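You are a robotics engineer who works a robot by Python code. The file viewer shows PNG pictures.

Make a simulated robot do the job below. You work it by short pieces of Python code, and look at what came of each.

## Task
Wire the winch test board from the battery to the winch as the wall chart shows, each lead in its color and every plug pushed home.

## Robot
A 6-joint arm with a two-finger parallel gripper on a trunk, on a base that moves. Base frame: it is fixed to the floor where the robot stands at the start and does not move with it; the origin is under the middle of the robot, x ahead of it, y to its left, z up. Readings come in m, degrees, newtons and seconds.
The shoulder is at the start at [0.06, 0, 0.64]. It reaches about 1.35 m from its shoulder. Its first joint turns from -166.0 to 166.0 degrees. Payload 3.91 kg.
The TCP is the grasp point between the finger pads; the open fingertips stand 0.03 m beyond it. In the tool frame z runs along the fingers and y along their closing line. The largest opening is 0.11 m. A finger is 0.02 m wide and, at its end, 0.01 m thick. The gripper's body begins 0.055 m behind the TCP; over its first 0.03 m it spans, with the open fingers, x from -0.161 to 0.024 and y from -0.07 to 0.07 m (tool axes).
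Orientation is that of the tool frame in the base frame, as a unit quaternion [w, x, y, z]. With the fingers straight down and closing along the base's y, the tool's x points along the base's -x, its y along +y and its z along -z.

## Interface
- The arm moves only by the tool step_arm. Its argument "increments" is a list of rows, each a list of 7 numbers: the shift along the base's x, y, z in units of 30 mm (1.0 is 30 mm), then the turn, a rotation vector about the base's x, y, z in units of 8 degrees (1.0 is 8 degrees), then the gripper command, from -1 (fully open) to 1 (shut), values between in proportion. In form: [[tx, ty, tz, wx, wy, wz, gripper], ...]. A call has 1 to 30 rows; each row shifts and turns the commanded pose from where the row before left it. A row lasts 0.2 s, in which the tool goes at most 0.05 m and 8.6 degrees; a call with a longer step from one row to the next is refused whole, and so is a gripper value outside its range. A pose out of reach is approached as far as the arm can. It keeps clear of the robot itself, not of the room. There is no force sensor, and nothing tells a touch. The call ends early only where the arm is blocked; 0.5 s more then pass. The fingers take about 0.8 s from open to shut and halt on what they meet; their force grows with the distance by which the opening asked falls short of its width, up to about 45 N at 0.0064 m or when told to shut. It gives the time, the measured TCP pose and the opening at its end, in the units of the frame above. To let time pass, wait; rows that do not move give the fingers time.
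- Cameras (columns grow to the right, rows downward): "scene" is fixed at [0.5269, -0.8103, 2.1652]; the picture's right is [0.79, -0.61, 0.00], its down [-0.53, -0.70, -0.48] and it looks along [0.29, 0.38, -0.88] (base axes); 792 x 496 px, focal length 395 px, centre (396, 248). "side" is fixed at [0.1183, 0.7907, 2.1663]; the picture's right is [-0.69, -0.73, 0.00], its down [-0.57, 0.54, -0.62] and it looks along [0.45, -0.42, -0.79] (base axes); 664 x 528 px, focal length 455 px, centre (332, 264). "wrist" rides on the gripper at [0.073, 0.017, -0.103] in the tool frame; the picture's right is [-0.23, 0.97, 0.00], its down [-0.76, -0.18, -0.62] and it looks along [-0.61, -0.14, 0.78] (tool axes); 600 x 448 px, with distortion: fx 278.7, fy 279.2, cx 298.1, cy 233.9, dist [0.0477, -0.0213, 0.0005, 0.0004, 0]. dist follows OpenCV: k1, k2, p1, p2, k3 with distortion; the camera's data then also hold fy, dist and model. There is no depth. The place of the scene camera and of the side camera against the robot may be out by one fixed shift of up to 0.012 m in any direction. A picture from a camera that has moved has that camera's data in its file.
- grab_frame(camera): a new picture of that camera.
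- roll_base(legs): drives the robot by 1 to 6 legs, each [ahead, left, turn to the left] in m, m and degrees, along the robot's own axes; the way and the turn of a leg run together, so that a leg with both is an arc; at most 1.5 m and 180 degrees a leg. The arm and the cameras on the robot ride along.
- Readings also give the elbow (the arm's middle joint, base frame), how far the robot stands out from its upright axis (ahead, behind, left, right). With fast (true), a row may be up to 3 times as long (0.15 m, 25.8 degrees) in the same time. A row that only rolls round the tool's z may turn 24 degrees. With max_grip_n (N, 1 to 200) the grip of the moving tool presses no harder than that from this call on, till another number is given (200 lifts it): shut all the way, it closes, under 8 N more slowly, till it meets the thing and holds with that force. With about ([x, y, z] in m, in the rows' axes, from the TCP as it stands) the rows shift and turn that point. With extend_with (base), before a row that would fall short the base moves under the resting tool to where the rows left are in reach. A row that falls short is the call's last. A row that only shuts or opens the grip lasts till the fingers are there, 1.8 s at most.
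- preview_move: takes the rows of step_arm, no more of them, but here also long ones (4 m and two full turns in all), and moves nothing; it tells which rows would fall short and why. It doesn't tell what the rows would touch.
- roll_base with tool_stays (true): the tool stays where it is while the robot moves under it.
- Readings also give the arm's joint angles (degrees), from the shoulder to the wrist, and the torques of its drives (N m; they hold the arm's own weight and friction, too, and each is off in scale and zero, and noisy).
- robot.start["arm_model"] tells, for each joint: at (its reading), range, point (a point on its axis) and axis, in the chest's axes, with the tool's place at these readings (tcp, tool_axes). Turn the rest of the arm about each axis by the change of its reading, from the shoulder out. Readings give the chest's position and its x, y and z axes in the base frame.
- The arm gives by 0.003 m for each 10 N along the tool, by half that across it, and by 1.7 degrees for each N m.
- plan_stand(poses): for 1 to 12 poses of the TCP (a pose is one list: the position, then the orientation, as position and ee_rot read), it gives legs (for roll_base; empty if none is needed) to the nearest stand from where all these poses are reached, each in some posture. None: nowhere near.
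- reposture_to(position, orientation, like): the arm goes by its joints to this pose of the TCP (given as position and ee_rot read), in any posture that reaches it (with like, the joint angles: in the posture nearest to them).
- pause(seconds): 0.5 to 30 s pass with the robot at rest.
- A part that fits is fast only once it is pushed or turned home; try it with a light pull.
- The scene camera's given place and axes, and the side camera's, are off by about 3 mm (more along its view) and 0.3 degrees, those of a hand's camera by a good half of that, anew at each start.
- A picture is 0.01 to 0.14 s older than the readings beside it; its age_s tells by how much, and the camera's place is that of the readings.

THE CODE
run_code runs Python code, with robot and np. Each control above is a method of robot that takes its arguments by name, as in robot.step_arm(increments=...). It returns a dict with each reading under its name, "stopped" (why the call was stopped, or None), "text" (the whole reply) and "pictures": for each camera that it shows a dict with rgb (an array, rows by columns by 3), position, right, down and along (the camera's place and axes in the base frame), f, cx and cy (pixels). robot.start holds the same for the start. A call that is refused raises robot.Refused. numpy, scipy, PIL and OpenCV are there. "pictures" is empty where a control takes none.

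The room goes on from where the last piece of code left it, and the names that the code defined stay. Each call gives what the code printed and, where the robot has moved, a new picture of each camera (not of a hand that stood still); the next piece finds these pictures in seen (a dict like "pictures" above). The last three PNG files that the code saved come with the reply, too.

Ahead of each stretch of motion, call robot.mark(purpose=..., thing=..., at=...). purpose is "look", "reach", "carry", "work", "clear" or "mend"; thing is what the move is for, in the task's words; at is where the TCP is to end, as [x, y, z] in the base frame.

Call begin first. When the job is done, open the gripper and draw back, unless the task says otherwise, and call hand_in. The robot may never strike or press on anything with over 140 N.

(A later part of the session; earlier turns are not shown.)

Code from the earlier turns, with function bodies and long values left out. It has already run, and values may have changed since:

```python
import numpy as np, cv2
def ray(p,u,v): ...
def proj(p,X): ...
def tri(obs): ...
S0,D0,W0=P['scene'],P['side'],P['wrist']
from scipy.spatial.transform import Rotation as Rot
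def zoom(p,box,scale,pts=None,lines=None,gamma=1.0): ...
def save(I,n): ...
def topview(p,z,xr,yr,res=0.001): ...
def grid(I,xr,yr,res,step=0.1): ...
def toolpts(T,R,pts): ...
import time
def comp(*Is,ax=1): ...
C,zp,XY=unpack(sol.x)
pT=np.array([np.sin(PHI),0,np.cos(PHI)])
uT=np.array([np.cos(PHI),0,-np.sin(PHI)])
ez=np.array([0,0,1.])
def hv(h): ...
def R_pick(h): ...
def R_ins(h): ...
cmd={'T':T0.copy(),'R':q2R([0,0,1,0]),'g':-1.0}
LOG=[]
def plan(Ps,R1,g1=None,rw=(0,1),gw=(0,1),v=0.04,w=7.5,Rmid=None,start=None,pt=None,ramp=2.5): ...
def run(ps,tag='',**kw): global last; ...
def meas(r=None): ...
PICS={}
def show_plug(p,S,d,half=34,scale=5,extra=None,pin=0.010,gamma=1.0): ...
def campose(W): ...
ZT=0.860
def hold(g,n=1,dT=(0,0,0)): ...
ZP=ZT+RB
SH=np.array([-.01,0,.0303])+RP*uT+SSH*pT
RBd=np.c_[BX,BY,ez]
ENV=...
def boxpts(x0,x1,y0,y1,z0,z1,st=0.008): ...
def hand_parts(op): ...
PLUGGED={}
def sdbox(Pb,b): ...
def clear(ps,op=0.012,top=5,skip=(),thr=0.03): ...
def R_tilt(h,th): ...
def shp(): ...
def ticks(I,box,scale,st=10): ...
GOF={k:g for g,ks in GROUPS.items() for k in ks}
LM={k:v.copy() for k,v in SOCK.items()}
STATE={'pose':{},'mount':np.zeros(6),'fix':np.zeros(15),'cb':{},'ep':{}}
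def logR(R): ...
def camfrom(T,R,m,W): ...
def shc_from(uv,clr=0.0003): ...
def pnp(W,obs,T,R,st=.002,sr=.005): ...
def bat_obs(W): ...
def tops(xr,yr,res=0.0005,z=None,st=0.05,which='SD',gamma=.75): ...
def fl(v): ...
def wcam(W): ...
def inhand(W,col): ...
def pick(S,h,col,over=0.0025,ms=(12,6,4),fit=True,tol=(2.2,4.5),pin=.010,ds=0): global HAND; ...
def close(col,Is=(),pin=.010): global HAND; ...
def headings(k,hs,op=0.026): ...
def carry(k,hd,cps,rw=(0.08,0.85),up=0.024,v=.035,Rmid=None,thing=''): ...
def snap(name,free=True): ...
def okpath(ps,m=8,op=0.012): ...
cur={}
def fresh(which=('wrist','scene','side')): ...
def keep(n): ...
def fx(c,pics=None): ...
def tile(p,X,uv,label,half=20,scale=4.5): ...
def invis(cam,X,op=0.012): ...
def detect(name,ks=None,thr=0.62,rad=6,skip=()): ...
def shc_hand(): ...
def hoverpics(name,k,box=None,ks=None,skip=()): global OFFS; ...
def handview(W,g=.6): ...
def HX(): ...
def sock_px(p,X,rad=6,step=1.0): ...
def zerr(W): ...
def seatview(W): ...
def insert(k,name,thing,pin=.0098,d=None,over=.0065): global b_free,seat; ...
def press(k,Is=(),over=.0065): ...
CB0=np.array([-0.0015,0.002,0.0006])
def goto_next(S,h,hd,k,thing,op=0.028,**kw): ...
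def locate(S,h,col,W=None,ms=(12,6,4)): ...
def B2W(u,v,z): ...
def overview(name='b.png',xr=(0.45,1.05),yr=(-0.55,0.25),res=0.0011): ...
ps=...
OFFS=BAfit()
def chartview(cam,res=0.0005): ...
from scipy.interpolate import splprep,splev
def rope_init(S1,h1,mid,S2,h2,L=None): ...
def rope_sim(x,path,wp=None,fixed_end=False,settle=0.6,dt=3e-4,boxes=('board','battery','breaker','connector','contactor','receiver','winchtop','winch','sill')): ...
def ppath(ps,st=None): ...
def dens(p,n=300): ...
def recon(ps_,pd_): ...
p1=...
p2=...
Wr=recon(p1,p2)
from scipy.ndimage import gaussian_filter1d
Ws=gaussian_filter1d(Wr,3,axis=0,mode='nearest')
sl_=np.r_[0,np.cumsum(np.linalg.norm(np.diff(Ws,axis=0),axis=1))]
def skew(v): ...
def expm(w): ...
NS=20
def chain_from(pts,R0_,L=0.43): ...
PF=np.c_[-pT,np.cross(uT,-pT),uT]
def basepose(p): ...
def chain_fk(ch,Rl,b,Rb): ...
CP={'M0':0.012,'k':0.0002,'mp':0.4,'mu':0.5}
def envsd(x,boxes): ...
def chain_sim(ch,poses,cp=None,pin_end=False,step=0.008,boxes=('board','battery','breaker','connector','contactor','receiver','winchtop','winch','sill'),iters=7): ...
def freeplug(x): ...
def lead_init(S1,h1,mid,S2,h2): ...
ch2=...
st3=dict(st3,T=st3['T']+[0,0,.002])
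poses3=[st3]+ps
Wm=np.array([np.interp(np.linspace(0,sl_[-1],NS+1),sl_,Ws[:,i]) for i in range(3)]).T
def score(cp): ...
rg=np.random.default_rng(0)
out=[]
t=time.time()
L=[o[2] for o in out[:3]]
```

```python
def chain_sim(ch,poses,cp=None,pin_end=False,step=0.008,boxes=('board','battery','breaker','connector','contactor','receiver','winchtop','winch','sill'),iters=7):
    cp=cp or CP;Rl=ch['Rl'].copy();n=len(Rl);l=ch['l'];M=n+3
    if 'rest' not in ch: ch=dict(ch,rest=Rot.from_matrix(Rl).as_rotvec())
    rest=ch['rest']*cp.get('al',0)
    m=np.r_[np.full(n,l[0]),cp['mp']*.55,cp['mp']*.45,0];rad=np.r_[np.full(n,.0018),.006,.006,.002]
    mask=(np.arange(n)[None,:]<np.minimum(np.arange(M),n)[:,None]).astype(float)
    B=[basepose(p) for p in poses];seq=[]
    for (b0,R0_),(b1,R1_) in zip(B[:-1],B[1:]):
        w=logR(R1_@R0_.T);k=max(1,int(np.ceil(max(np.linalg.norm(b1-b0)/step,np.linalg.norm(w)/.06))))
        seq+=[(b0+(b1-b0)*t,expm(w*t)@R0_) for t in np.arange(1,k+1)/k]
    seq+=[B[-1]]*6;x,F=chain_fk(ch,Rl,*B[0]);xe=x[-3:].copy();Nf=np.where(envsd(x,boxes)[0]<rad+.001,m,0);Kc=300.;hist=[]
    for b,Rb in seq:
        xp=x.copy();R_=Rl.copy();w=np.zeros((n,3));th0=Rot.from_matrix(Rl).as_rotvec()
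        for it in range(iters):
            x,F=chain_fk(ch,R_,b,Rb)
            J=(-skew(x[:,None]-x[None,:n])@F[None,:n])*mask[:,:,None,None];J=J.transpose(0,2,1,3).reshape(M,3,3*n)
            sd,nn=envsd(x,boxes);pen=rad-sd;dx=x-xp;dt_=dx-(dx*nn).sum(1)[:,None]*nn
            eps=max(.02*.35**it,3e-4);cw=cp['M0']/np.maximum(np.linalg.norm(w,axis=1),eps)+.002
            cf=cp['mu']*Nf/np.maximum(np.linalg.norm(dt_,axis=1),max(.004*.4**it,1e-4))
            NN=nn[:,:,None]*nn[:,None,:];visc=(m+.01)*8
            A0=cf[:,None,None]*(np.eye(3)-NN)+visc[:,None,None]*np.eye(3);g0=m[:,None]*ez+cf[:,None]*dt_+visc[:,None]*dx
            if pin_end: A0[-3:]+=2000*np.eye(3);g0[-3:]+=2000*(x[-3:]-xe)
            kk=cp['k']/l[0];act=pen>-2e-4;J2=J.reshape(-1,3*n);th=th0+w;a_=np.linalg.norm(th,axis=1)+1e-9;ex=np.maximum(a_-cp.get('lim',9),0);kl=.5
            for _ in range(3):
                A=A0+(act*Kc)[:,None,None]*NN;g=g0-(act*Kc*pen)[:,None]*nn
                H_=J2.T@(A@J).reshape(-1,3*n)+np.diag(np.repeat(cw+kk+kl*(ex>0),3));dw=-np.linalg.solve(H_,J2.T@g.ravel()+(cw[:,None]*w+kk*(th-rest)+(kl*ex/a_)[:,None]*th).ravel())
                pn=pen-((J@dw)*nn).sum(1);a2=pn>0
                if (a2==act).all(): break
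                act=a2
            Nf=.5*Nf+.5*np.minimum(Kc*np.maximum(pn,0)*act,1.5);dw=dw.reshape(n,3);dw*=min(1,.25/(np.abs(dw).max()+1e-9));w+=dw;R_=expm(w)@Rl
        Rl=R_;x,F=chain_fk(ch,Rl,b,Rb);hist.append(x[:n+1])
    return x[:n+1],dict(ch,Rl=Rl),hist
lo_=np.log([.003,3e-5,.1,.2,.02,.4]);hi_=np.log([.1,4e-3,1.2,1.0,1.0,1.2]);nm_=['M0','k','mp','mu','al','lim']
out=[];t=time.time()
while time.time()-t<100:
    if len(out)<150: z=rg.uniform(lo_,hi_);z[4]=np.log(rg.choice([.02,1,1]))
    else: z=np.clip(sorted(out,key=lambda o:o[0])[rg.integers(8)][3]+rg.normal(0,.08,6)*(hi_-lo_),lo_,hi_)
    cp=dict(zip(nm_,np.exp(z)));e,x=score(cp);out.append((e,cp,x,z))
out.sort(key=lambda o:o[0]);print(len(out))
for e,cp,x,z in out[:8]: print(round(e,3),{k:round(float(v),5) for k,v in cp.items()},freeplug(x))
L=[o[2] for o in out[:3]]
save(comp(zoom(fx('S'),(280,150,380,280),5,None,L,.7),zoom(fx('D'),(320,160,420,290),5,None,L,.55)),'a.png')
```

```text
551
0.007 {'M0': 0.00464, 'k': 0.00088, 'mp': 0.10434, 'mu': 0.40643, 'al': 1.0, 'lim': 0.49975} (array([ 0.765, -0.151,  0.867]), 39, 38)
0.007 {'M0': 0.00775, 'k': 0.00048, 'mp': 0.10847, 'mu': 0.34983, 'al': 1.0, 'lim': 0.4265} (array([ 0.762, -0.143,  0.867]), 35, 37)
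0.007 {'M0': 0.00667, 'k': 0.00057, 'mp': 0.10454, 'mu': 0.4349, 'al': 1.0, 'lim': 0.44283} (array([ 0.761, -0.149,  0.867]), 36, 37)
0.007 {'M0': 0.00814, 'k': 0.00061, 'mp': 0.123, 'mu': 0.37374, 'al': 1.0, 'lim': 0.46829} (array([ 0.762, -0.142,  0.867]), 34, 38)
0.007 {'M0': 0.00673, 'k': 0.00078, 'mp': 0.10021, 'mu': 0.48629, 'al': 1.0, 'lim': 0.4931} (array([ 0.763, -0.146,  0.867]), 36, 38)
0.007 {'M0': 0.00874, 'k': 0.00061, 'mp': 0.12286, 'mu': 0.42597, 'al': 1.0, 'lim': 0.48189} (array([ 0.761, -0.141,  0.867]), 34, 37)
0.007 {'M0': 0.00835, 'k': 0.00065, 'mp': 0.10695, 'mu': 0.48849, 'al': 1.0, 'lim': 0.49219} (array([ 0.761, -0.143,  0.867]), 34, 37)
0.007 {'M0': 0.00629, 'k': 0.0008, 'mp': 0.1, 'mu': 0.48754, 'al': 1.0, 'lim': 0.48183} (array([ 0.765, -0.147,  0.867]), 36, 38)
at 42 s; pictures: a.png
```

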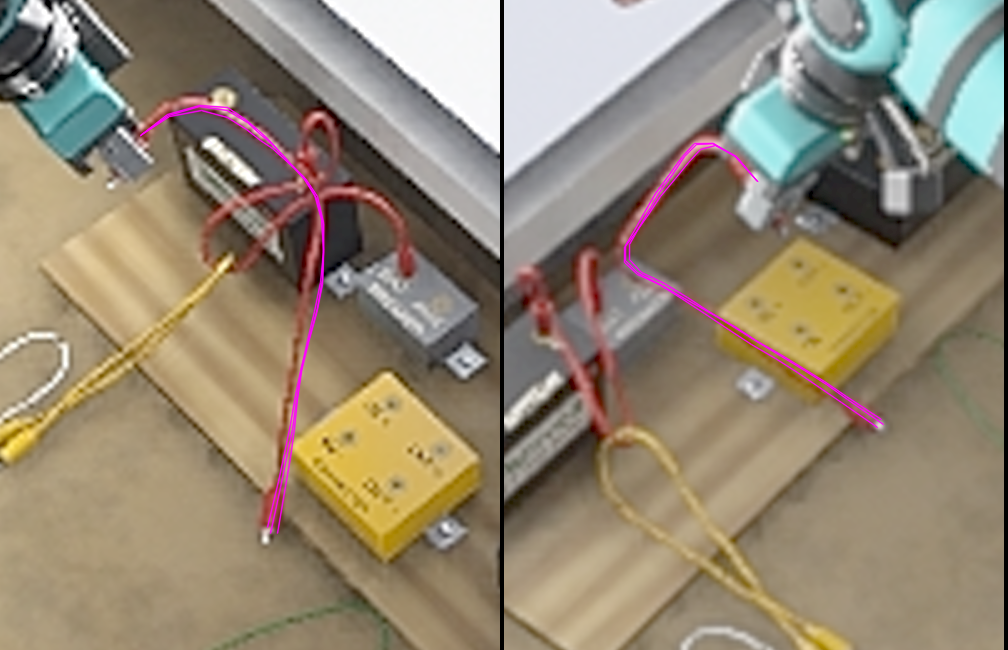

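```python
ch1=lead_init(np.array([.5042,-.0779,ZP]),6,[(.62,-.058),(.67,-.045),(.722,-.048),(.739,-.07),(.722,-.095),(.63,-.102)],np.array([.5025,-.1145,ZP]),4)
def pose_at(S,R): return {'T':S-R@SH-CB0,'R':R,'g':1.}
a0=np.array([.5042,-.0779,ZP]);s0=pose_at(a0,R_pick(6));g1=np.array([.882,.031,1.052])
pA=plan([a0+[0,0,.09],g1+[-.17,-.04,0],g1],R_tilt(6,30),rw=(.1,1),start=s0);g2=LM['bat+']+[0,0,.023]
pB=plan([g1+[.025,.045,-.02],g2+[-.003,.045,.004],g2],R_ins(22),rw=(0,.8),start=pA[-1]);poses1=[s0]+pA+pB+[pose_at(LM['bat+'],R_ins(22))]
lo_=np.log([.0005,2e-4,.03,.2,.35]);hi_=np.log([.015,2e-3,.3,1.0,1.2]);nm_=['M0','k','mp','mu','lim']
out2=[];t=time.time()
while time.time()-t<70:
    if len(out2)<10: z=np.clip(np.log([out[len(out2)][1][k] for k in nm_]),lo_,hi_)
    else: z=np.clip(sorted(out2,key=lambda o:o[0])[rg.integers(6)][3]+rg.normal(0,.09,5)*(hi_-lo_),lo_,hi_)
    cp=dict(zip(nm_,np.exp(z)),al=1);e,x=score(cp);x1=chain_sim(ch1,poses1,cp)[0];e1=np.linalg.norm(x1[-1,:2]-[.6924,-.093]);out2.append((e+.15*e1,cp,x,z,x1,e))
out2.sort(key=lambda o:o[0]);print(len(out2))
for e,cp,x,z,x1,e0 in out2[:5]: print(round(e0,4),{k:round(float(v),5) for k,v in cp.items()},freeplug(x),freeplug(x1))
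CP=out2[0][1];ENS=[o[1] for o in (out2[0],out2[5],out2[12])]+[out[1][1]]
```

```text
L 0.432
163
0.0058 {'M0': 0.00251, 'k': 0.00103, 'mp': 0.05572, 'mu': 0.34229, 'lim': 0.47894, 'al': 1.0} (array([ 0.768, -0.15 ,  0.868]), 41, 39) (array([ 0.751, -0.066,  0.872]), 15, 3)
0.0057 {'M0': 0.00311, 'k': 0.001, 'mp': 0.07479, 'mu': 0.22809, 'lim': 0.47308, 'al': 1.0} (array([ 0.768, -0.147,  0.868]), 40, 40) (array([ 0.75 , -0.058,  0.872]), 13, 3)
0.0056 {'M0': 0.00358, 'k': 0.00083, 'mp': 0.03865, 'mu': 0.33151, 'lim': 0.46398, 'al': 1.0} (array([ 0.767, -0.148,  0.867]), 39, 38) (array([ 0.749, -0.056,  0.873]), 11, 2)
0.0056 {'M0': 0.00343, 'k': 0.00106, 'mp': 0.09758, 'mu': 0.2206, 'lim': 0.4934, 'al': 1.0} (array([ 0.767, -0.147,  0.867]), 39, 40) (array([ 0.753, -0.057,  0.873]), 12, 2)
0.0057 {'M0': 0.00359, 'k': 0.00096, 'mp': 0.06099, 'mu': 0.29946, 'lim': 0.49829, 'al': 1.0} (array([ 0.767, -0.147,  0.867]), 39, 39) (array([ 0.751, -0.054,  0.873]), 11, 2)
at 42 s; pictures: none, as the robot has not moved
```

```python
def withplug(ks,f):
    global PLUGGED
    old=dict(PLUGGED);PLUGGED.update({k:LM[k] for k in ks})
    try: return f()
    finally: PLUGGED.clear();PLUGGED.update(old)
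withplug(['in+'],lambda:headings('brk aux',[-14,-10,-6,-2]))
withplug(['brk aux'],lambda:headings('in+',[-30,-15,0,15,30,45]))
HP=hand_parts(0.028);HPall=np.concatenate([v for k,v in HP.items() if k!='fingers']);HPall=HPall[rg.random(len(HPall))<.45];HF=HP['fingers'][HP['fingers'][:,2]>0.0]
def envboxes(extra=(),tall=.036):
    E={k:v for k,v in ENV.items() if k not in('table',)}
    for k in list(PLUGGED)+list(extra):
        u,v,z=LM[k]@RBd;E['plug '+k]=(u-.006,u+.006,v-.006,v+.006,z,z+tall)
    return E
def mind(pts,E,skip=()):
    Pb=pts@RBd;lo,hi=Pb.min(0)-.04,Pb.max(0)+.04;m=.04
    for k,b in E.items():
        if k in skip or np.any(np.array(b[0::2])>hi) or np.any(np.array(b[1::2])<lo): continue
        m=min(m,sdbox(Pb,b).min())
    return m
def graspable(x,extra=(),avoid=()):
    S,h,pit=freeplug(x);ub=(x[-1]@RBd)[0];ur=((x[-1]+hv(h)*.027)@RBd)[0];onb=min(ub,ur)>0.765 and x[-1][2]>ZP+.005
    S=np.array([S[0],S[1],ZP+(.008 if onb else 0)]);R=R_pick(h);T=S-R@SH;E=envboxes(extra)
    m=min(mind(toolpts(T,R,HPall),E,('board',)),mind(toolpts(T,R,HF),E,('board',) if onb else ())+.008)
    if onb: m=min(m,min(ub,ur)-.765)
    else: m=min(m,.758-max(ub,ur)-.004)
    m=min(m,ub-.47,.04-max(0,abs(pit)-3)*.004)
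    for A in avoid: m=min(m,np.linalg.norm(np.array(A)[:,:2]-(S+hv(h)*.02)[:2],axis=1).min()-.022)
    return m
def pathclear(ps,extra=()):
    E=envboxes(extra);E['table']=ENV['table'];return min(mind(toolpts(p['T'],p['R'],HPall),E) for p in ps)
def plen(ps,st):
    T=np.array([st['T']]+[p['T'] for p in ps]);return np.linalg.norm(np.diff(T,axis=0),axis=1).sum()
chs=[chain_sim(ch2,poses3,cp)[1] for cp in ENS];ch3=chs[0]
YEL=[[.63,.028],[.66,.03],[.63,.045],[.66,.04]]
def direct(k,hd,ch,cp=None):
    goal=LM[k]+[0,0,.024]-CB0;ps=plan([goal+[0,0,.06],goal],R_ins(hd),rw=(0,.85),v=.035)
    x,c,_=chain_sim(ch,[dict(cmd)]+ps+[pose_at(LM[k],R_ins(hd))],cp);return x,ps
for k,hs in(('brk aux',[0]),('in+',[-25,0,20,40])):
    for hd in hs:
        x,p_=direct(k,hd,ch3);print(k,hd,freeplug(x),round(graspable(x,[k],[YEL]),3),round(pathclear(p_),3))
```

```text
brk aux -14 [(('fingers', 'plug brk bat'), 1, 0), (('body', 'battery'), 3, 0), (('body', 'plug in+'), 8, 0)]
brk aux -10 [(('fingers', 'plug brk bat'), 2, 0), (('body', 'plug in+'), 3, 0), (('body', 'battery'), 9, 0)]
brk aux -6 [(('body', 'plug in+'), 2, 0), (('fingers', 'plug brk bat'), 3, 0), (('body', 'battery'), 14, 0)]
brk aux -2 [(('body', 'plug in+'), -2, 0), (('fingers', 'plug brk bat'), 5, 0), (('fingers', 'plug in+'), 9, 0)]
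in+ -30 [(('camera', 'board'), 21, 0)]
in+ -15 []
in+ 0 []
in+ 15 []
in+ 30 []
in+ 45 [(('camera', 'board'), 23, 0)]
brk aux 0 (array([ 0.808, -0.11 ,  0.874]), 33, 7) -0.013 0.029
in+ -25 (array([ 0.771, -0.091,  0.874]), -7, -1) -0.03 0.04
in+ 0 (array([ 0.772, -0.101,  0.874]), -3, -1) -0.03 0.04
in+ 20 (array([ 0.769, -0.12 ,  0.867]), 8, 16) -0.026 0.04
in+ 40 (array([ 0.769, -0.123,  0.867]), 13, 15) -0.025 0.04
at 42 s; pictures: none, as the robot has not moved
```

```python
def mkpath(z,k,st=None):
    """z: via1(3), via2(3), mid heading, mid tilt, final heading"""
    st=st or cmd;goal=LM[k]+[0,0,.024]-CB0
    return plan([z[0:3],z[3:6],goal+[0,0,.05],goal],R_ins(z[8]),Rmid=R_tilt(z[6],z[7]),rw=(0,.88),v=.035,start=st)
def evalz(z,k,chl,cps,avoid=(),st=None,mk=None):
    st=st or cmd;ps=(mk or mkpath)(z,k,st);pc=pathclear(ps[1::2]+ps[-1:]);fin=pose_at(LM[k],ps[-1]['R']);pc=min(pc,pathclear([fin])+.004)
    if pc<.010: return -0.1+pc,None,ps,pc
    xs=[chain_sim(ch,[dict(st)]+ps+[fin],cp,step=.012,iters=5)[0] for ch,cp in zip(chl,cps)]
    g=np.mean([min(graspable(x,[k],avoid),.03) for x in xs]);return g-.012*len(ps)*.035,xs,ps,g
def search(k,lo,hi,chl,cps,secs,avoid=(),st=None,mk=None,n0=60,seeds=()):
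    out=[];t=time.time();lo=np.array(lo,float);hi=np.array(hi,float);seeds=list(seeds)
    while time.time()-t<secs:
        if seeds: z=np.array(seeds.pop(),float)
        elif len(out)<n0: z=rg.uniform(lo,hi)
        else: z=np.clip(sorted(out,key=lambda o:-o[0])[rg.integers(6)][1]+rg.normal(0,.10,len(lo))*(hi-lo),lo,hi)
        sc_,xs,ps,g=evalz(z,k,chl,cps,avoid,st,mk);out.append((sc_,z,xs,ps,g))
    out.sort(key=lambda o:-o[0]);print(k,len(out))
    for o in out[:4]: print(' ',round(o[0],3),round(o[4],3),len(o[3]),o[1].round(2),[freeplug(x) for x in o[2] or []])
    return out
oA=search('brk aux',[.3,-.35,.9,.45,-.35,.9,-70,-10,-4],[.85,.3,1.35,.95,.3,1.25,70,70,4],chs[:1],ENS[:1],55,[YEL],n0=120)
oB=search('in+',[.3,-.35,.9,.45,-.35,.9,-70,-10,-25],[.85,.3,1.35,.95,.3,1.25,70,70,50],chs[:1],ENS[:1],55,[YEL],n0=120)
```

```text
brk aux 421
  0.009 0.016 17 [  0.85   0.22   1.15   0.71  -0.17   1.07 -28.9   30.03  -0.47] [(array([ 0.814, -0.046,  0.874]), -37, -1)]
  0.008 0.016 18 [  0.73   0.3    1.22   0.86  -0.29   1.02 -24.58  16.99   1.04] [(array([ 0.821, -0.046,  0.875]), -39, -2)]
  0.008 0.016 19 [  0.74   0.24   1.26   0.83  -0.23   0.99 -37.02  16.46   1.39] [(array([ 0.817, -0.047,  0.874]), -37, -2)]
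  0.008 0.017 20 [  0.72   0.27   1.2    0.85  -0.27   1.08 -31.37   8.52   0.61] [(array([ 0.822, -0.045,  0.874]), -40, -2)]
in+ 399
  0.01 0.018 20 [ 0.39 -0.04  0.93  0.88 -0.18  0.99 30.05 65.26 50.  ] [(array([ 0.737, -0.203,  0.866]), 50, 2)]
  0.01 0.018 20 [ 0.57 -0.06  0.9   0.81 -0.23  1.08 -5.38 70.   41.66] [(array([ 0.737, -0.2  ,  0.866]), 50, 2)]
  0.009 0.018 21 [ 0.47  0.09  0.91  0.65 -0.26  1.02 17.33 67.82 36.79] [(array([ 0.737, -0.204,  0.866]), 50, 2)]
  0.009 0.017 19 [ 0.58 -0.05  0.9   0.76 -0.29  1.04 15.3  70.   43.95] [(array([ 0.738, -0.204,  0.866]), 50, 1)]
at 42 s; pictures: none, as the robot has not moved
```

```python
cm=camfrom(np.zeros(3),np.eye(3),STATE['mount'],W0)
def onplane(cam,u,v,ax,val):
    o,d=ray(cam,u,v);return o+d*(val-o[ax])/d[ax]
for nm,uv in[('front -y',(92,308)),('front +y',(507,242)),('rear -y',(52,375)),('rear +y',(567,310)),('teal -y',(61,380)),('teal +y',(536,320))]:
    print(nm,'z=-.055',onplane(cm,*uv,2,-.055),'x=.024',onplane(cm,*uv,0,.024),'x=.018',onplane(cm,*uv,0,.018))
Hs=[]
for n,c,box in(('hover1','D',(320,190,400,260)),('hover2','D',(325,185,405,255)),('hover2','S',(300,170,380,240))):
    T,R=PICS[n]['tool'];L=[]
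    for b in[(-.024,.026,-.07,.07,-.075,-.055),(-.028,.03,-.07,.07,-.115,-.075),(.057,.097,-.002,.036,-.13,-.092)]:
        for y in b[2:4]: L.append(toolpts(T,R,[[b[0],y,b[4]],[b[1],y,b[4]],[b[1],y,b[5]],[b[0],y,b[5]],[b[0],y,b[4]]]))
    Hs.append(zoom(fx(c,PICS[n]),box,6,None,L,.55))
save(comp(*Hs),'a.png')
```

```text
front -y z=-.055 [ 0.0214 -0.0552 -0.055 ] x=.024 [ 0.024  -0.0516 -0.0575] x=.018 [ 0.018  -0.0599 -0.0517]
front +y z=-.055 [ 0.0209  0.055  -0.055 ] x=.024 [ 0.024   0.0529 -0.0579] x=.018 [ 0.018   0.0571 -0.0522]
rear -y z=-.055 [-0.01   -0.0958 -0.055 ] x=.024 [ 0.024  -0.0497 -0.0755] x=.018 [ 0.018  -0.0579 -0.0719]
rear +y z=-.055 [-0.0103  0.077  -0.055 ] x=.024 [ 0.024   0.0526 -0.0756] x=.018 [ 0.018   0.0569 -0.072 ]
teal -y z=-.055 [-0.0142 -0.0955 -0.055 ] x=.024 [ 0.024  -0.0464 -0.0769] x=.018 [ 0.018  -0.0541 -0.0735]
teal +y z=-.055 [-0.0136  0.0698 -0.055 ] x=.024 [ 0.024   0.0472 -0.0768] x=.018 [ 0.018   0.0508 -0.0733]
at 42 s; pictures: a.png
```

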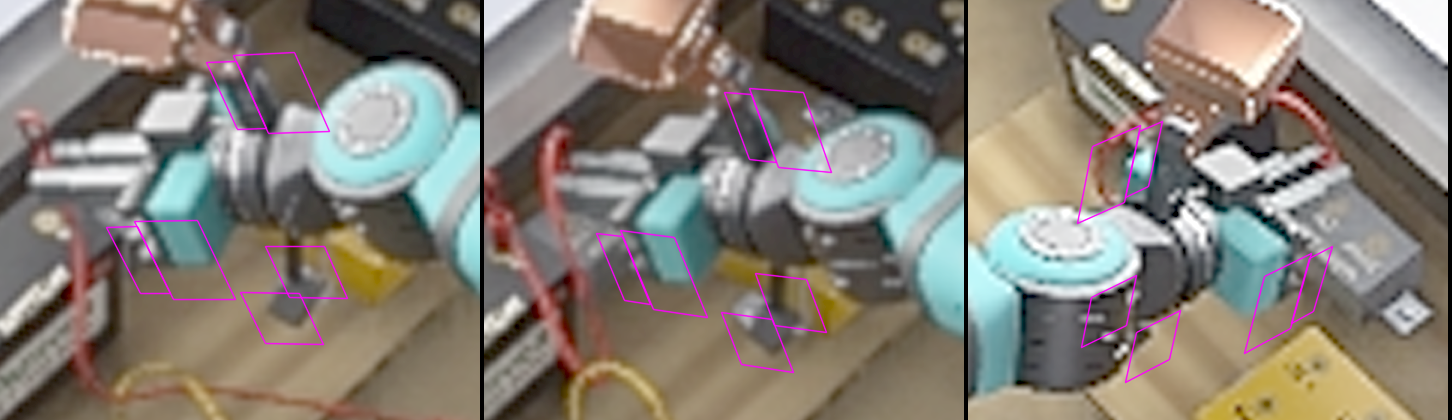

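```python
_hp=hand_parts
def hand_parts(op):
    H=_hp(op);H['body']=np.r_[boxpts(-.024,.024,-.056,.056,-.075,-.055),boxpts(-.027,.027,-.056,.056,-.11,-.075),boxpts(-.04,.04,-.04,.04,-.17,-.11,.012),boxpts(-.05,-.024,-.018,.018,-.1,-.07)]
    return H
HP=hand_parts(0.028);HPall=np.concatenate([v for k,v in HP.items() if k!='fingers']);HPall=HPall[rg.random(len(HPall))<.45]
withplug(['in+'],lambda:headings('brk aux',[-14,-10,-6,-2],.02))
oB=search('in+',[.3,-.35,.9,.45,-.35,.9,-30,0,10],[.85,.15,1.25,.95,.15,1.2,90,75,62],chs[:3:2]+chs[3:],ENS[:3:2]+ENS[3:],150,[YEL],n0=40,seeds=[o[1] for o in oB[:5]])
def plot_plan(xs,ps=None,name='a.png',xr=(0.45,1.06),yr=(-0.5,0.2),res=.0008,grips=True):
    out=[]
    I=grid((255*(topview(dict(C['S'],rgb=S0['rgb']),ZP,xr,yr,res)*0+255)/255).astype(np.uint8)//2,xr,yr,res,.1)
    px=lambda X:np.c_[(yr[1]-np.array(X)[:,1])/res,(xr[1]-np.array(X)[:,0])/res].round().astype(np.int32)
    for k,b in ENV.items():
        if k not in('wall',): cv2.polylines(I,[px(np.array([[b[0],b[2],0],[b[1],b[2],0],[b[1],b[3],0],[b[0],b[3],0]])@RBd.T)],True,(30,30,30),1)
    for k in GOF: cv2.circle(I,tuple(px([LM[k]])[0].tolist()),7,(255,200,0),-1 if k in PLUGGED else 1)
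    for x in xs:
        p_=px(x)
        for i in range(len(x)-1): c=int(np.clip((x[i,2]-.86)/.15,0,1)*255);cv2.line(I,tuple(p_[i].tolist()),tuple(p_[i+1].tolist()),(255,c,c),6 if i==len(x)-2 else 2)
        if grips:
            S_,h_,_=freeplug(x);R=R_pick(h_);q=px(toolpts(S_-R@SH,R,HP['housing'][:-60]));cv2.polylines(I,[cv2.convexHull(q)],True,(0,0,255),1)
    if ps: cv2.polylines(I,[px([p['T']+p['R']@SH for p in ps])],False,(0,255,0),1)
    save(I,name);return I
_=plot_plan(oB[0][2],oB[0][3])
```

```text
brk aux -14 [(('fingers', 'plug brk bat'), 4, 0), (('body', 'plug in+'), 13, 0), (('body', 'battery'), 17, 0)]
brk aux -10 [(('fingers', 'plug brk bat'), 5, 0), (('body', 'plug in+'), 7, 0), (('camera', 'board'), 21, 0)]
brk aux -6 [(('body', 'plug in+'), 0, 0), (('fingers', 'plug brk bat'), 6, 0), (('fingers', 'plug in+'), 18, 0)]
brk aux -2 [(('body', 'plug in+'), -2, 0), (('fingers', 'plug brk bat'), 8, 0), (('fingers', 'plug in+'), 12, 0)]
in+ 379
  0.01 0.017 18 [ 0.52 -0.11  0.9   0.95 -0.3   1.05 10.83 64.04 45.72] [(array([ 0.737, -0.2  ,  0.866]), 49, 2), (array([ 0.741, -0.209,  0.866]), 52, 1), (array([ 0.732, -0.193,  0.866]), 46, 2)]
  0.01 0.017 18 [ 0.52 -0.14  0.92  0.9  -0.24  1.07 16.95 69.38 44.63] [(array([ 0.737, -0.199,  0.866]), 49, 1), (array([ 0.739, -0.208,  0.866]), 51, 1), (array([ 0.731, -0.195,  0.866]), 46, 1)]
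  0.009 0.018 20 [ 0.57 -0.06  0.9   0.81 -0.23  1.08 -5.38 70.   41.66] [(array([ 0.737, -0.2  ,  0.866]), 50, 2), (array([ 0.739, -0.207,  0.866]), 51, 1), (array([ 0.732, -0.182,  0.866]), 42, 2)]
  0.009 0.018 20 [  0.56  -0.04   0.9    0.81  -0.27   1.11 -19.55  59.84  35.54] [(array([ 0.737, -0.2  ,  0.866]), 49, 1), (array([ 0.737, -0.206,  0.866]), 50, 1), (array([ 0.733, -0.184,  0.866]), 44, 2)]
at 42 s; pictures: a.png
```

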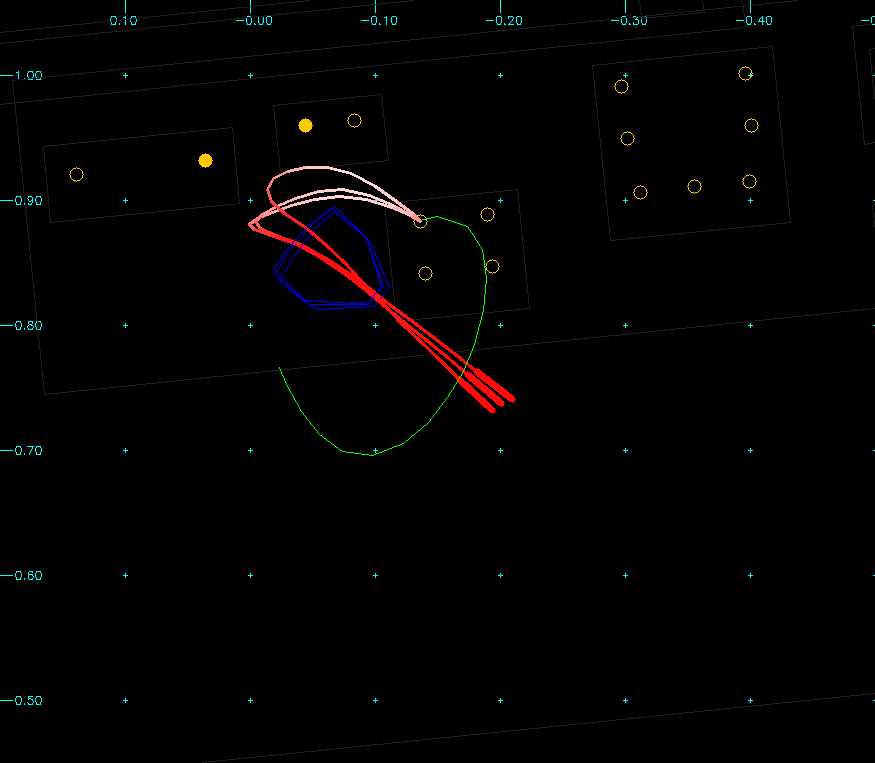

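```python
z=oB[0][1];ps=mkpath(z,'in+');HD=z[8];print(clear(ps))
if okpath(ps):
    robot.mark(purpose='carry',thing='red lead plug to CONNECTOR IN+',at=fl(LM['in+']-R_ins(HD)@SH))
    st4=dict(cmd);ps4=ps;run(ps,'hover3');hoverpics('hover3','in+');overview(xr=(0.6,1.02),yr=(-0.35,0.12),res=.0007)
```

```text
[(('fingers', 'connector'), 28, 17)]
hover3 n 18 t 47.2 err mm [1.  2.2 0.9] deg [ 0.18  0.14 -0.1 ] open 0.0112 q [23.1, 15.4, 0.0, 94.9, 71.6, 63.0, -101.1] tq [-0.33, -42.68, 0.86, -19.97, 1.4, 0.16, 0.27] 
BA rms 0.67 mount [ 0.6  0.3 -2.9 -2.2 -2.9 -1.3] cb [-0.3  2.2  0.7] ep [-0.  0. -0.] bad []
offset [ -2.5   1.1 -23.9] +- [0.4 0.3 0.1]
at 48 s; pictures: scene, wrist, side, a.png, b.png
```

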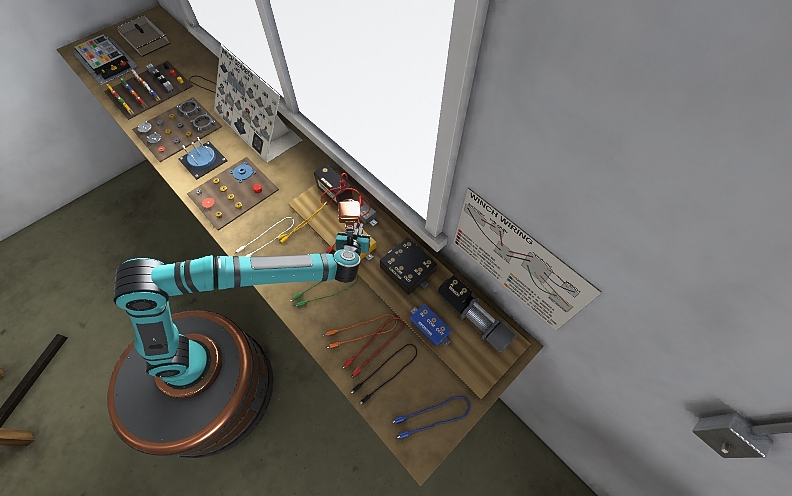

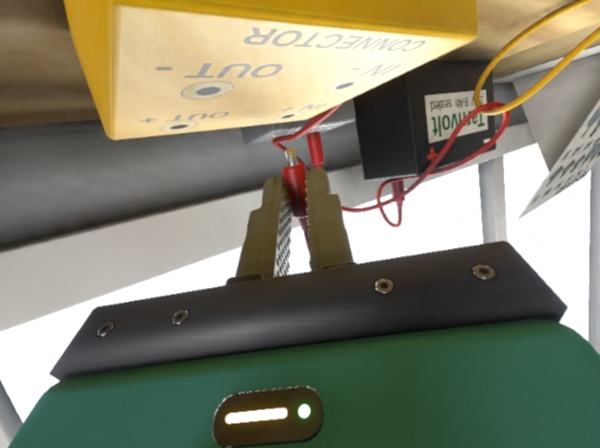

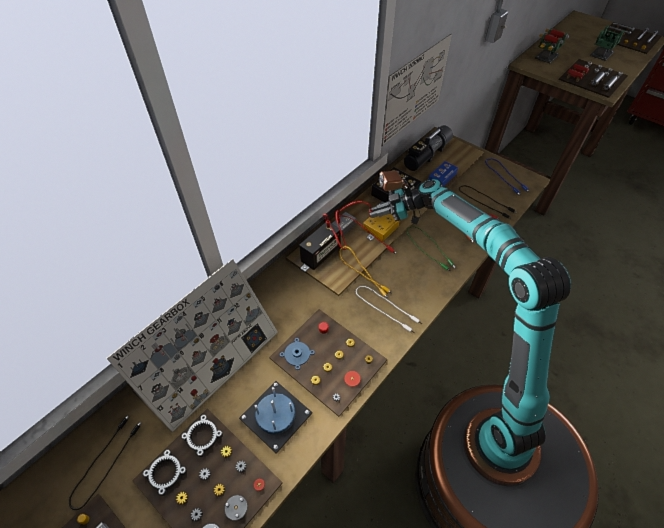

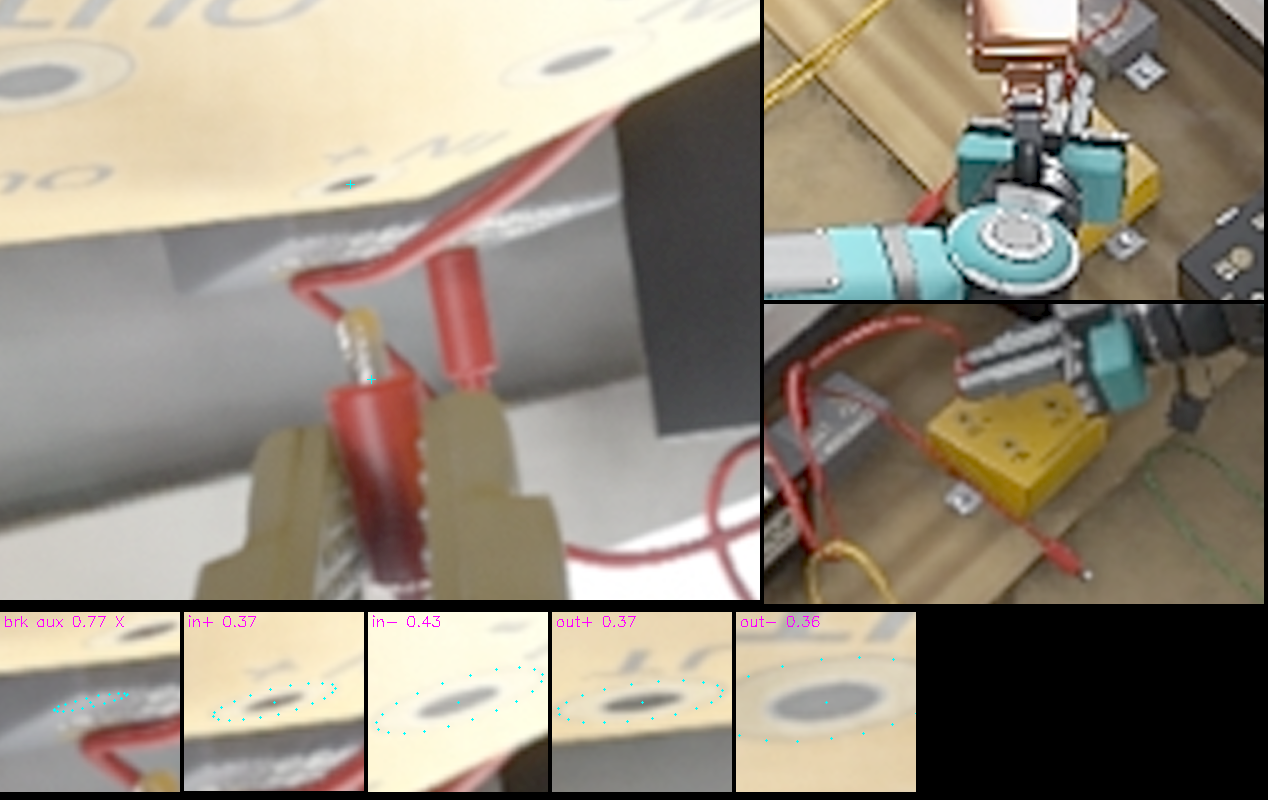

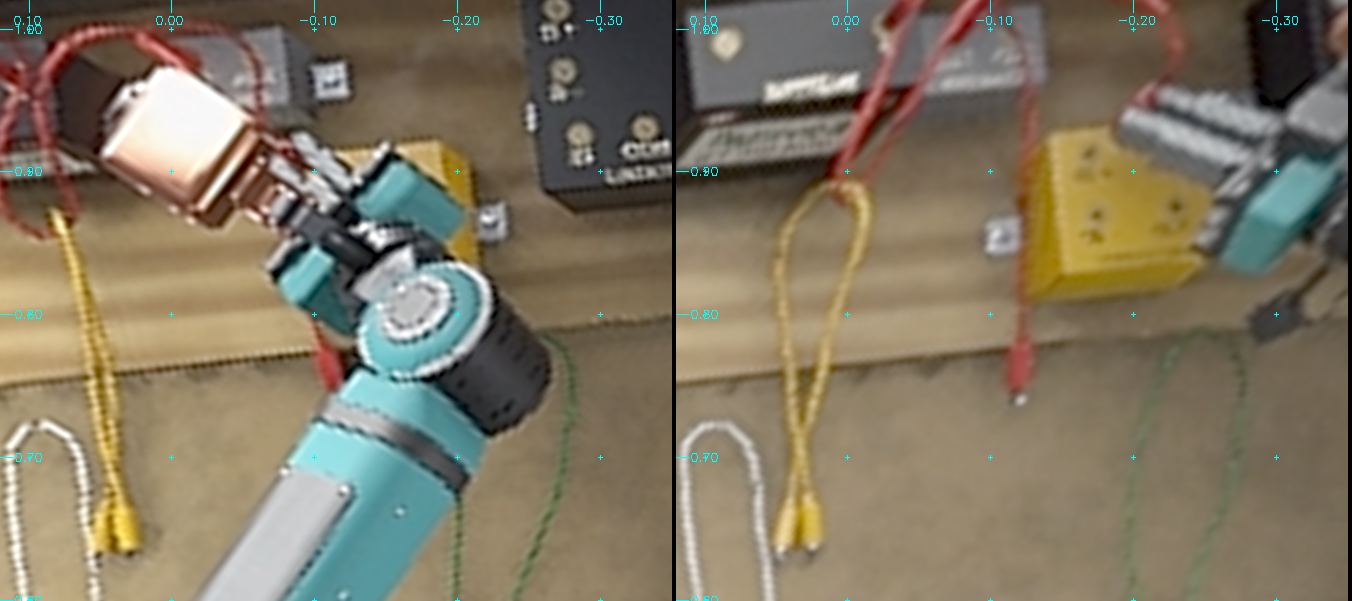

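```python
Wh=PICS['half1']['wrist'];T,R,e=pnp(Wh,bat_obs(Wh),*campose(Wh));print('half1 shoulder-socket',((T+R@(SH+[0,.00035,0])-LM['bat+'])*1e3).round(2),e)
for tag,k in(('home1b','bat+'),('pull1','bat+'),('home','brk bat'),('pull','brk bat')):
    l=[l for l in LOG if l['tag']==tag][-1];T,R=meas(l['r']);print(tag,((T+R@SH-LM[k])*1e3).round(1))
cm=camfrom(np.zeros(3),np.eye(3),STATE['mount'],W0);print(proj(cm,HX()),200+376/4,70+383/4)
print(OFFS('hover3','in+',shc_hand()))
```

```text
half1 shoulder-socket [1.18 0.37 5.9 ] [ 0.1  0.5 -0.1 -0.3  0.  -0.3 -0.  -0. ]
home1b [ 0.2  0.6 -0.5]
pull1 [ 0.3  0.7 -0.4]
home [ 0.8 -0.3 -1.3]
pull [ 1.7 -0.4  0. ]
[[292.7943 164.8487]] 294.0 165.75
(array([-0.0025,  0.0011, -0.0239]), array([0.0004, 0.0003, 0.0001]))
at 48 s; pictures: none, as the robot has not moved
```

```python
HANDV=163.6   # row of the shoulder as fitted on the bench
def HX():
    v=HANDV+2.0;return shc_from((292.9+.21*(v-164),v),clr=-0.0006)[1]
def close(col,Is=(),pin=.010):
    global HAND,HANDV
    run(hold(1.0),'close');fresh(['wrist']);W=cur['wrist']
    HAND,x,cam=inhand(W,col);HANDV=proj(cam,HAND)[0,1];print('in hand',x.round(2),round(HANDV,1));save(comp(*Is,show_plug(cam,HAND,-pT,44,4,pin=pin,gamma=.8)),'a.png');return True
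print(HX(),SH,OFFS('hover3','in+',shc_hand()))
if insert('in+','hover3','red plug in CONNECTOR IN+'):
    B=[]
    for c in 'SD':
        u,v=proj(C[c],[.85,-.1,.89])[0];B.append(ticks(zoom(fx(c),(u-45,v-45,u+45,v+45),7,gamma=.6),(u-45,v-45,u+45,v+45),7))
    save(comp(*B),'b.png')
```

```text
[0.0113 0.0006 0.033 ] [0.0129 0.     0.0344] (array([-0.0019,  0.0014, -0.0244]), array([0.0004, 0.0003, 0.0001]))
half n 6 t 49.3 err mm [-0.7  1.7  3.5] deg [ 0.7  -0.33  0.12] open 0.0112 q [23.1, 15.9, 0.0, 96.8, 73.5, 62.5, -104.0] tq [2.27, -35.15, 1.21, -13.59, -0.86, -0.49, 0.31] 
lag 2.9
home n 4 t 50.2 err mm [-1.   1.2  6.3] deg [ 0.8  -0.77 -0.23] open 0.0112 q [23.1, 16.0, 0.0, 97.3, 74.4, 62.2, -105.1] tq [-0.02, -29.27, 0.94, -8.36, -2.15, -0.13, 0.44] 
gap 0.0
pull n 4 t 51.1 err mm [-0.5  1.4 -1.3] deg [ 0.24 -0.   -0.09] open 0.0112 q [23.0, 15.8, 0.0, 97.0, 73.2, 62.2, -104.0] tq [-0.49, -45.43, 0.63, -18.05, 0.98, 0.9, 0.34] 
gap in pull -0.3
at 51 s; pictures: scene, wrist, side, a.png, b.png
```

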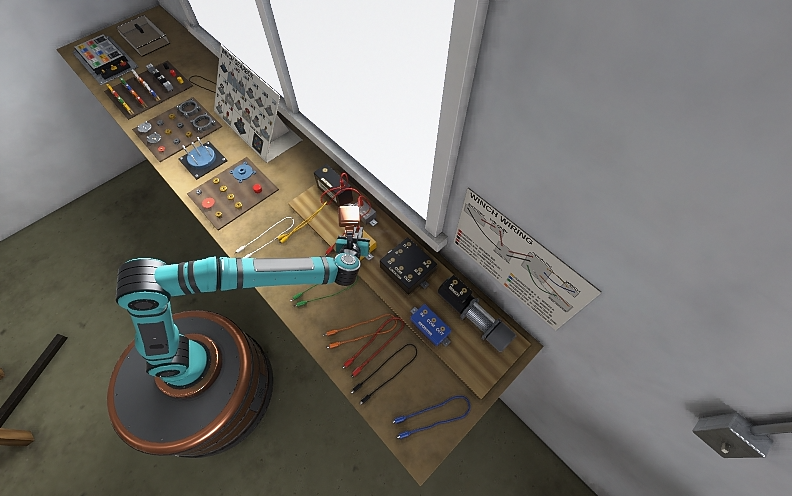

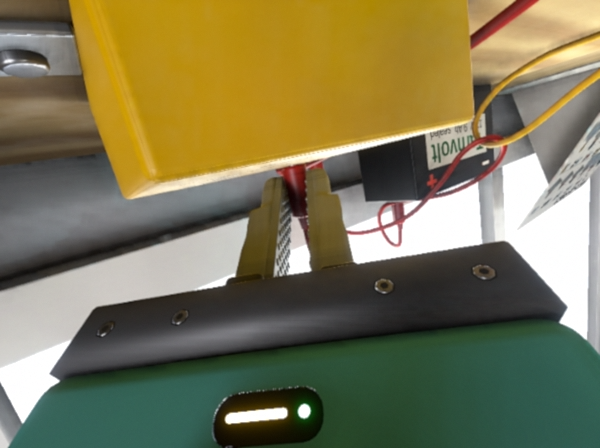

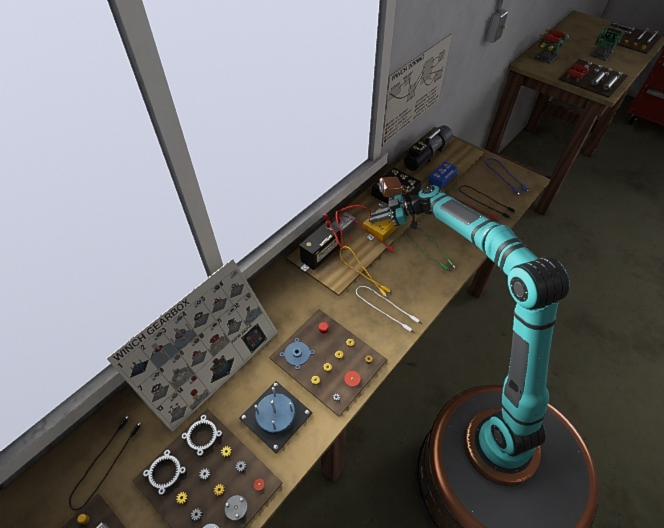

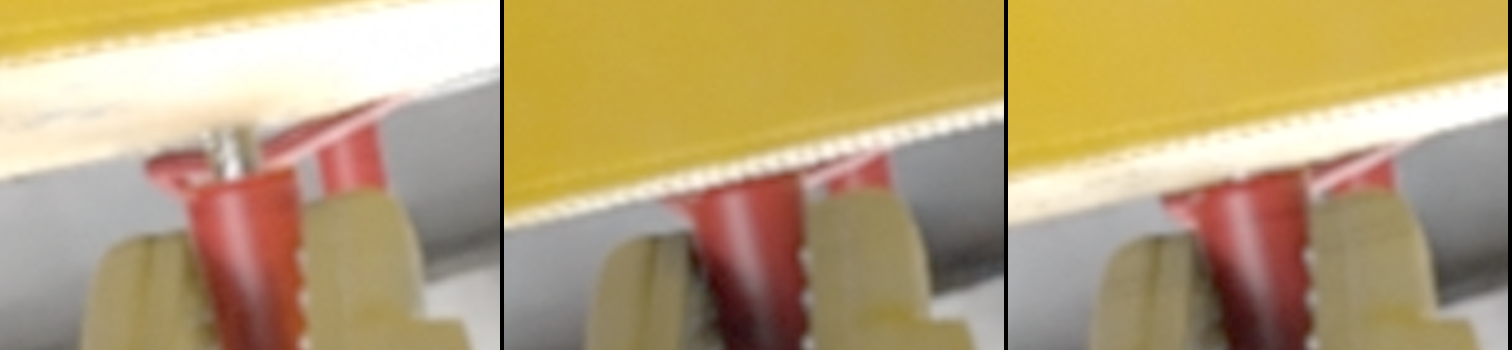

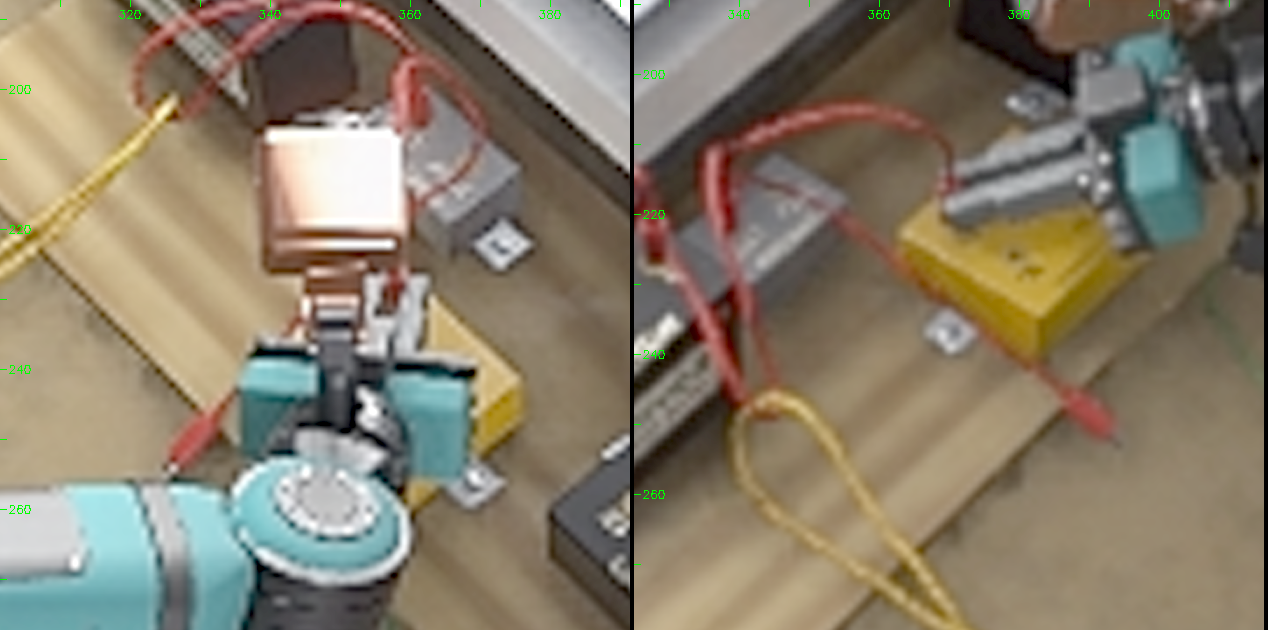

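```python
def org(c,X,h=45): u,v=proj(C[c],X)[0];return np.array([u-h,v-h])
oS,oD=org('S',[.85,-.1,.89]),org('D',[.85,-.1,.89])
def t2(a,b,sc=7,off=634): return tri([(C['S'],*(oS+np.array(a)/sc)),(C['D'],*(oD+(np.array(b)-[off,0])/sc))])
sh_,e1=t2((177,466),(1107,431));re_,e2=t2((210,427),(1070,401));print(sh_,e1,re_,e2,freeplug(np.array([re_,sh_])))
ap=t2((484,140),(745,178));print('apex',ap)
fin3=pose_at(LM['in+'],cmd['R']);poses4=poses3+ps4+[fin3]
ENV['p_bat']=(0.9447,0.9567,-0.1474,-0.1354,0.86,0.95)
def score2(cp):
    x,c,_=chain_sim(ch2,poses3,cp,step=.012,iters=5);e=np.sqrt(((x[:-1]-Wm)**2).sum(1).mean())
    y,c,_=chain_sim(c,[poses3[-1]]+ps4+[fin3],cp,step=.012,iters=5)
    return e+.3*np.linalg.norm(y[-1]-sh_)+.2*np.linalg.norm(y-ap[0],axis=1).min(),e,y,c
lo_=np.log([.0003,3e-4,.03,.15,.4]);hi_=np.log([.02,4e-3,.5,1.2,1.5]);nm_=['M0','k','mp','mu','lim']
out3=[];t=time.time()
while time.time()-t<120:
    if len(out3)<80: z=rg.uniform(lo_,hi_)
    else: z=np.clip(sorted(out3,key=lambda o:o[0])[rg.integers(6)][1]+rg.normal(0,.09,5)*(hi_-lo_),lo_,hi_)
    cp=dict(zip(nm_,np.exp(z)),al=1);sc_,e,y,c=score2(cp);out3.append((sc_,z,cp,e,y,c))
out3.sort(key=lambda o:o[0]);print(len(out3));del ENV['p_bat']
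for sc_,z,cp,e,y,c in out3[:6]: print(round(sc_,4),round(e,4),{k:round(float(v),5) for k,v in cp.items()},freeplug(y))
L=[o[4] for o in out3[:3]]
save(comp(zoom(fx('S'),(*oS,*(oS+90)),6,None,L,.7),zoom(fx('D'),(*oD,*(oD+90)),6,None,L,.55)),'a.png')
```

```text
[ 0.7478 -0.1185  0.8654] [2.1, 2.1] [ 0.7722 -0.114   0.8734] [1.2, 1.2] (array([ 0.748, -0.119,  0.865]), 11, 18)
apex (array([ 0.9808, -0.0755,  0.9126]), [1.1, 1.1])
578
0.0242 0.0087 {'M0': 0.0019, 'k': 0.00183, 'mp': 0.24269, 'mu': 0.19587, 'lim': 0.63729, 'al': 1.0} (array([ 0.759, -0.156,  0.874]), 19, 33)
0.0258 0.0115 {'M0': 0.00549, 'k': 0.00152, 'mp': 0.23353, 'mu': 0.15, 'lim': 0.66343, 'al': 1.0} (array([ 0.758, -0.153,  0.874]), 21, 32)
0.0259 0.0121 {'M0': 0.00531, 'k': 0.00159, 'mp': 0.22991, 'mu': 0.15345, 'lim': 0.69267, 'al': 1.0} (array([ 0.758, -0.149,  0.875]), 21, 31)
0.026 0.0117 {'M0': 0.00575, 'k': 0.00144, 'mp': 0.20188, 'mu': 0.17149, 'lim': 0.78335, 'al': 1.0} (array([ 0.758, -0.156,  0.877]), 22, 30)
0.0262 0.0115 {'M0': 0.00617, 'k': 0.00131, 'mp': 0.21861, 'mu': 0.15745, 'lim': 0.73911, 'al': 1.0} (array([ 0.759, -0.156,  0.874]), 24, 32)
0.0266 0.0093 {'M0': 0.0026, 'k': 0.00196, 'mp': 0.38827, 'mu': 0.15, 'lim': 0.8424, 'al': 1.0} (array([ 0.768, -0.113,  0.865]), 20, 17)
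at 51 s; pictures: a.png
```

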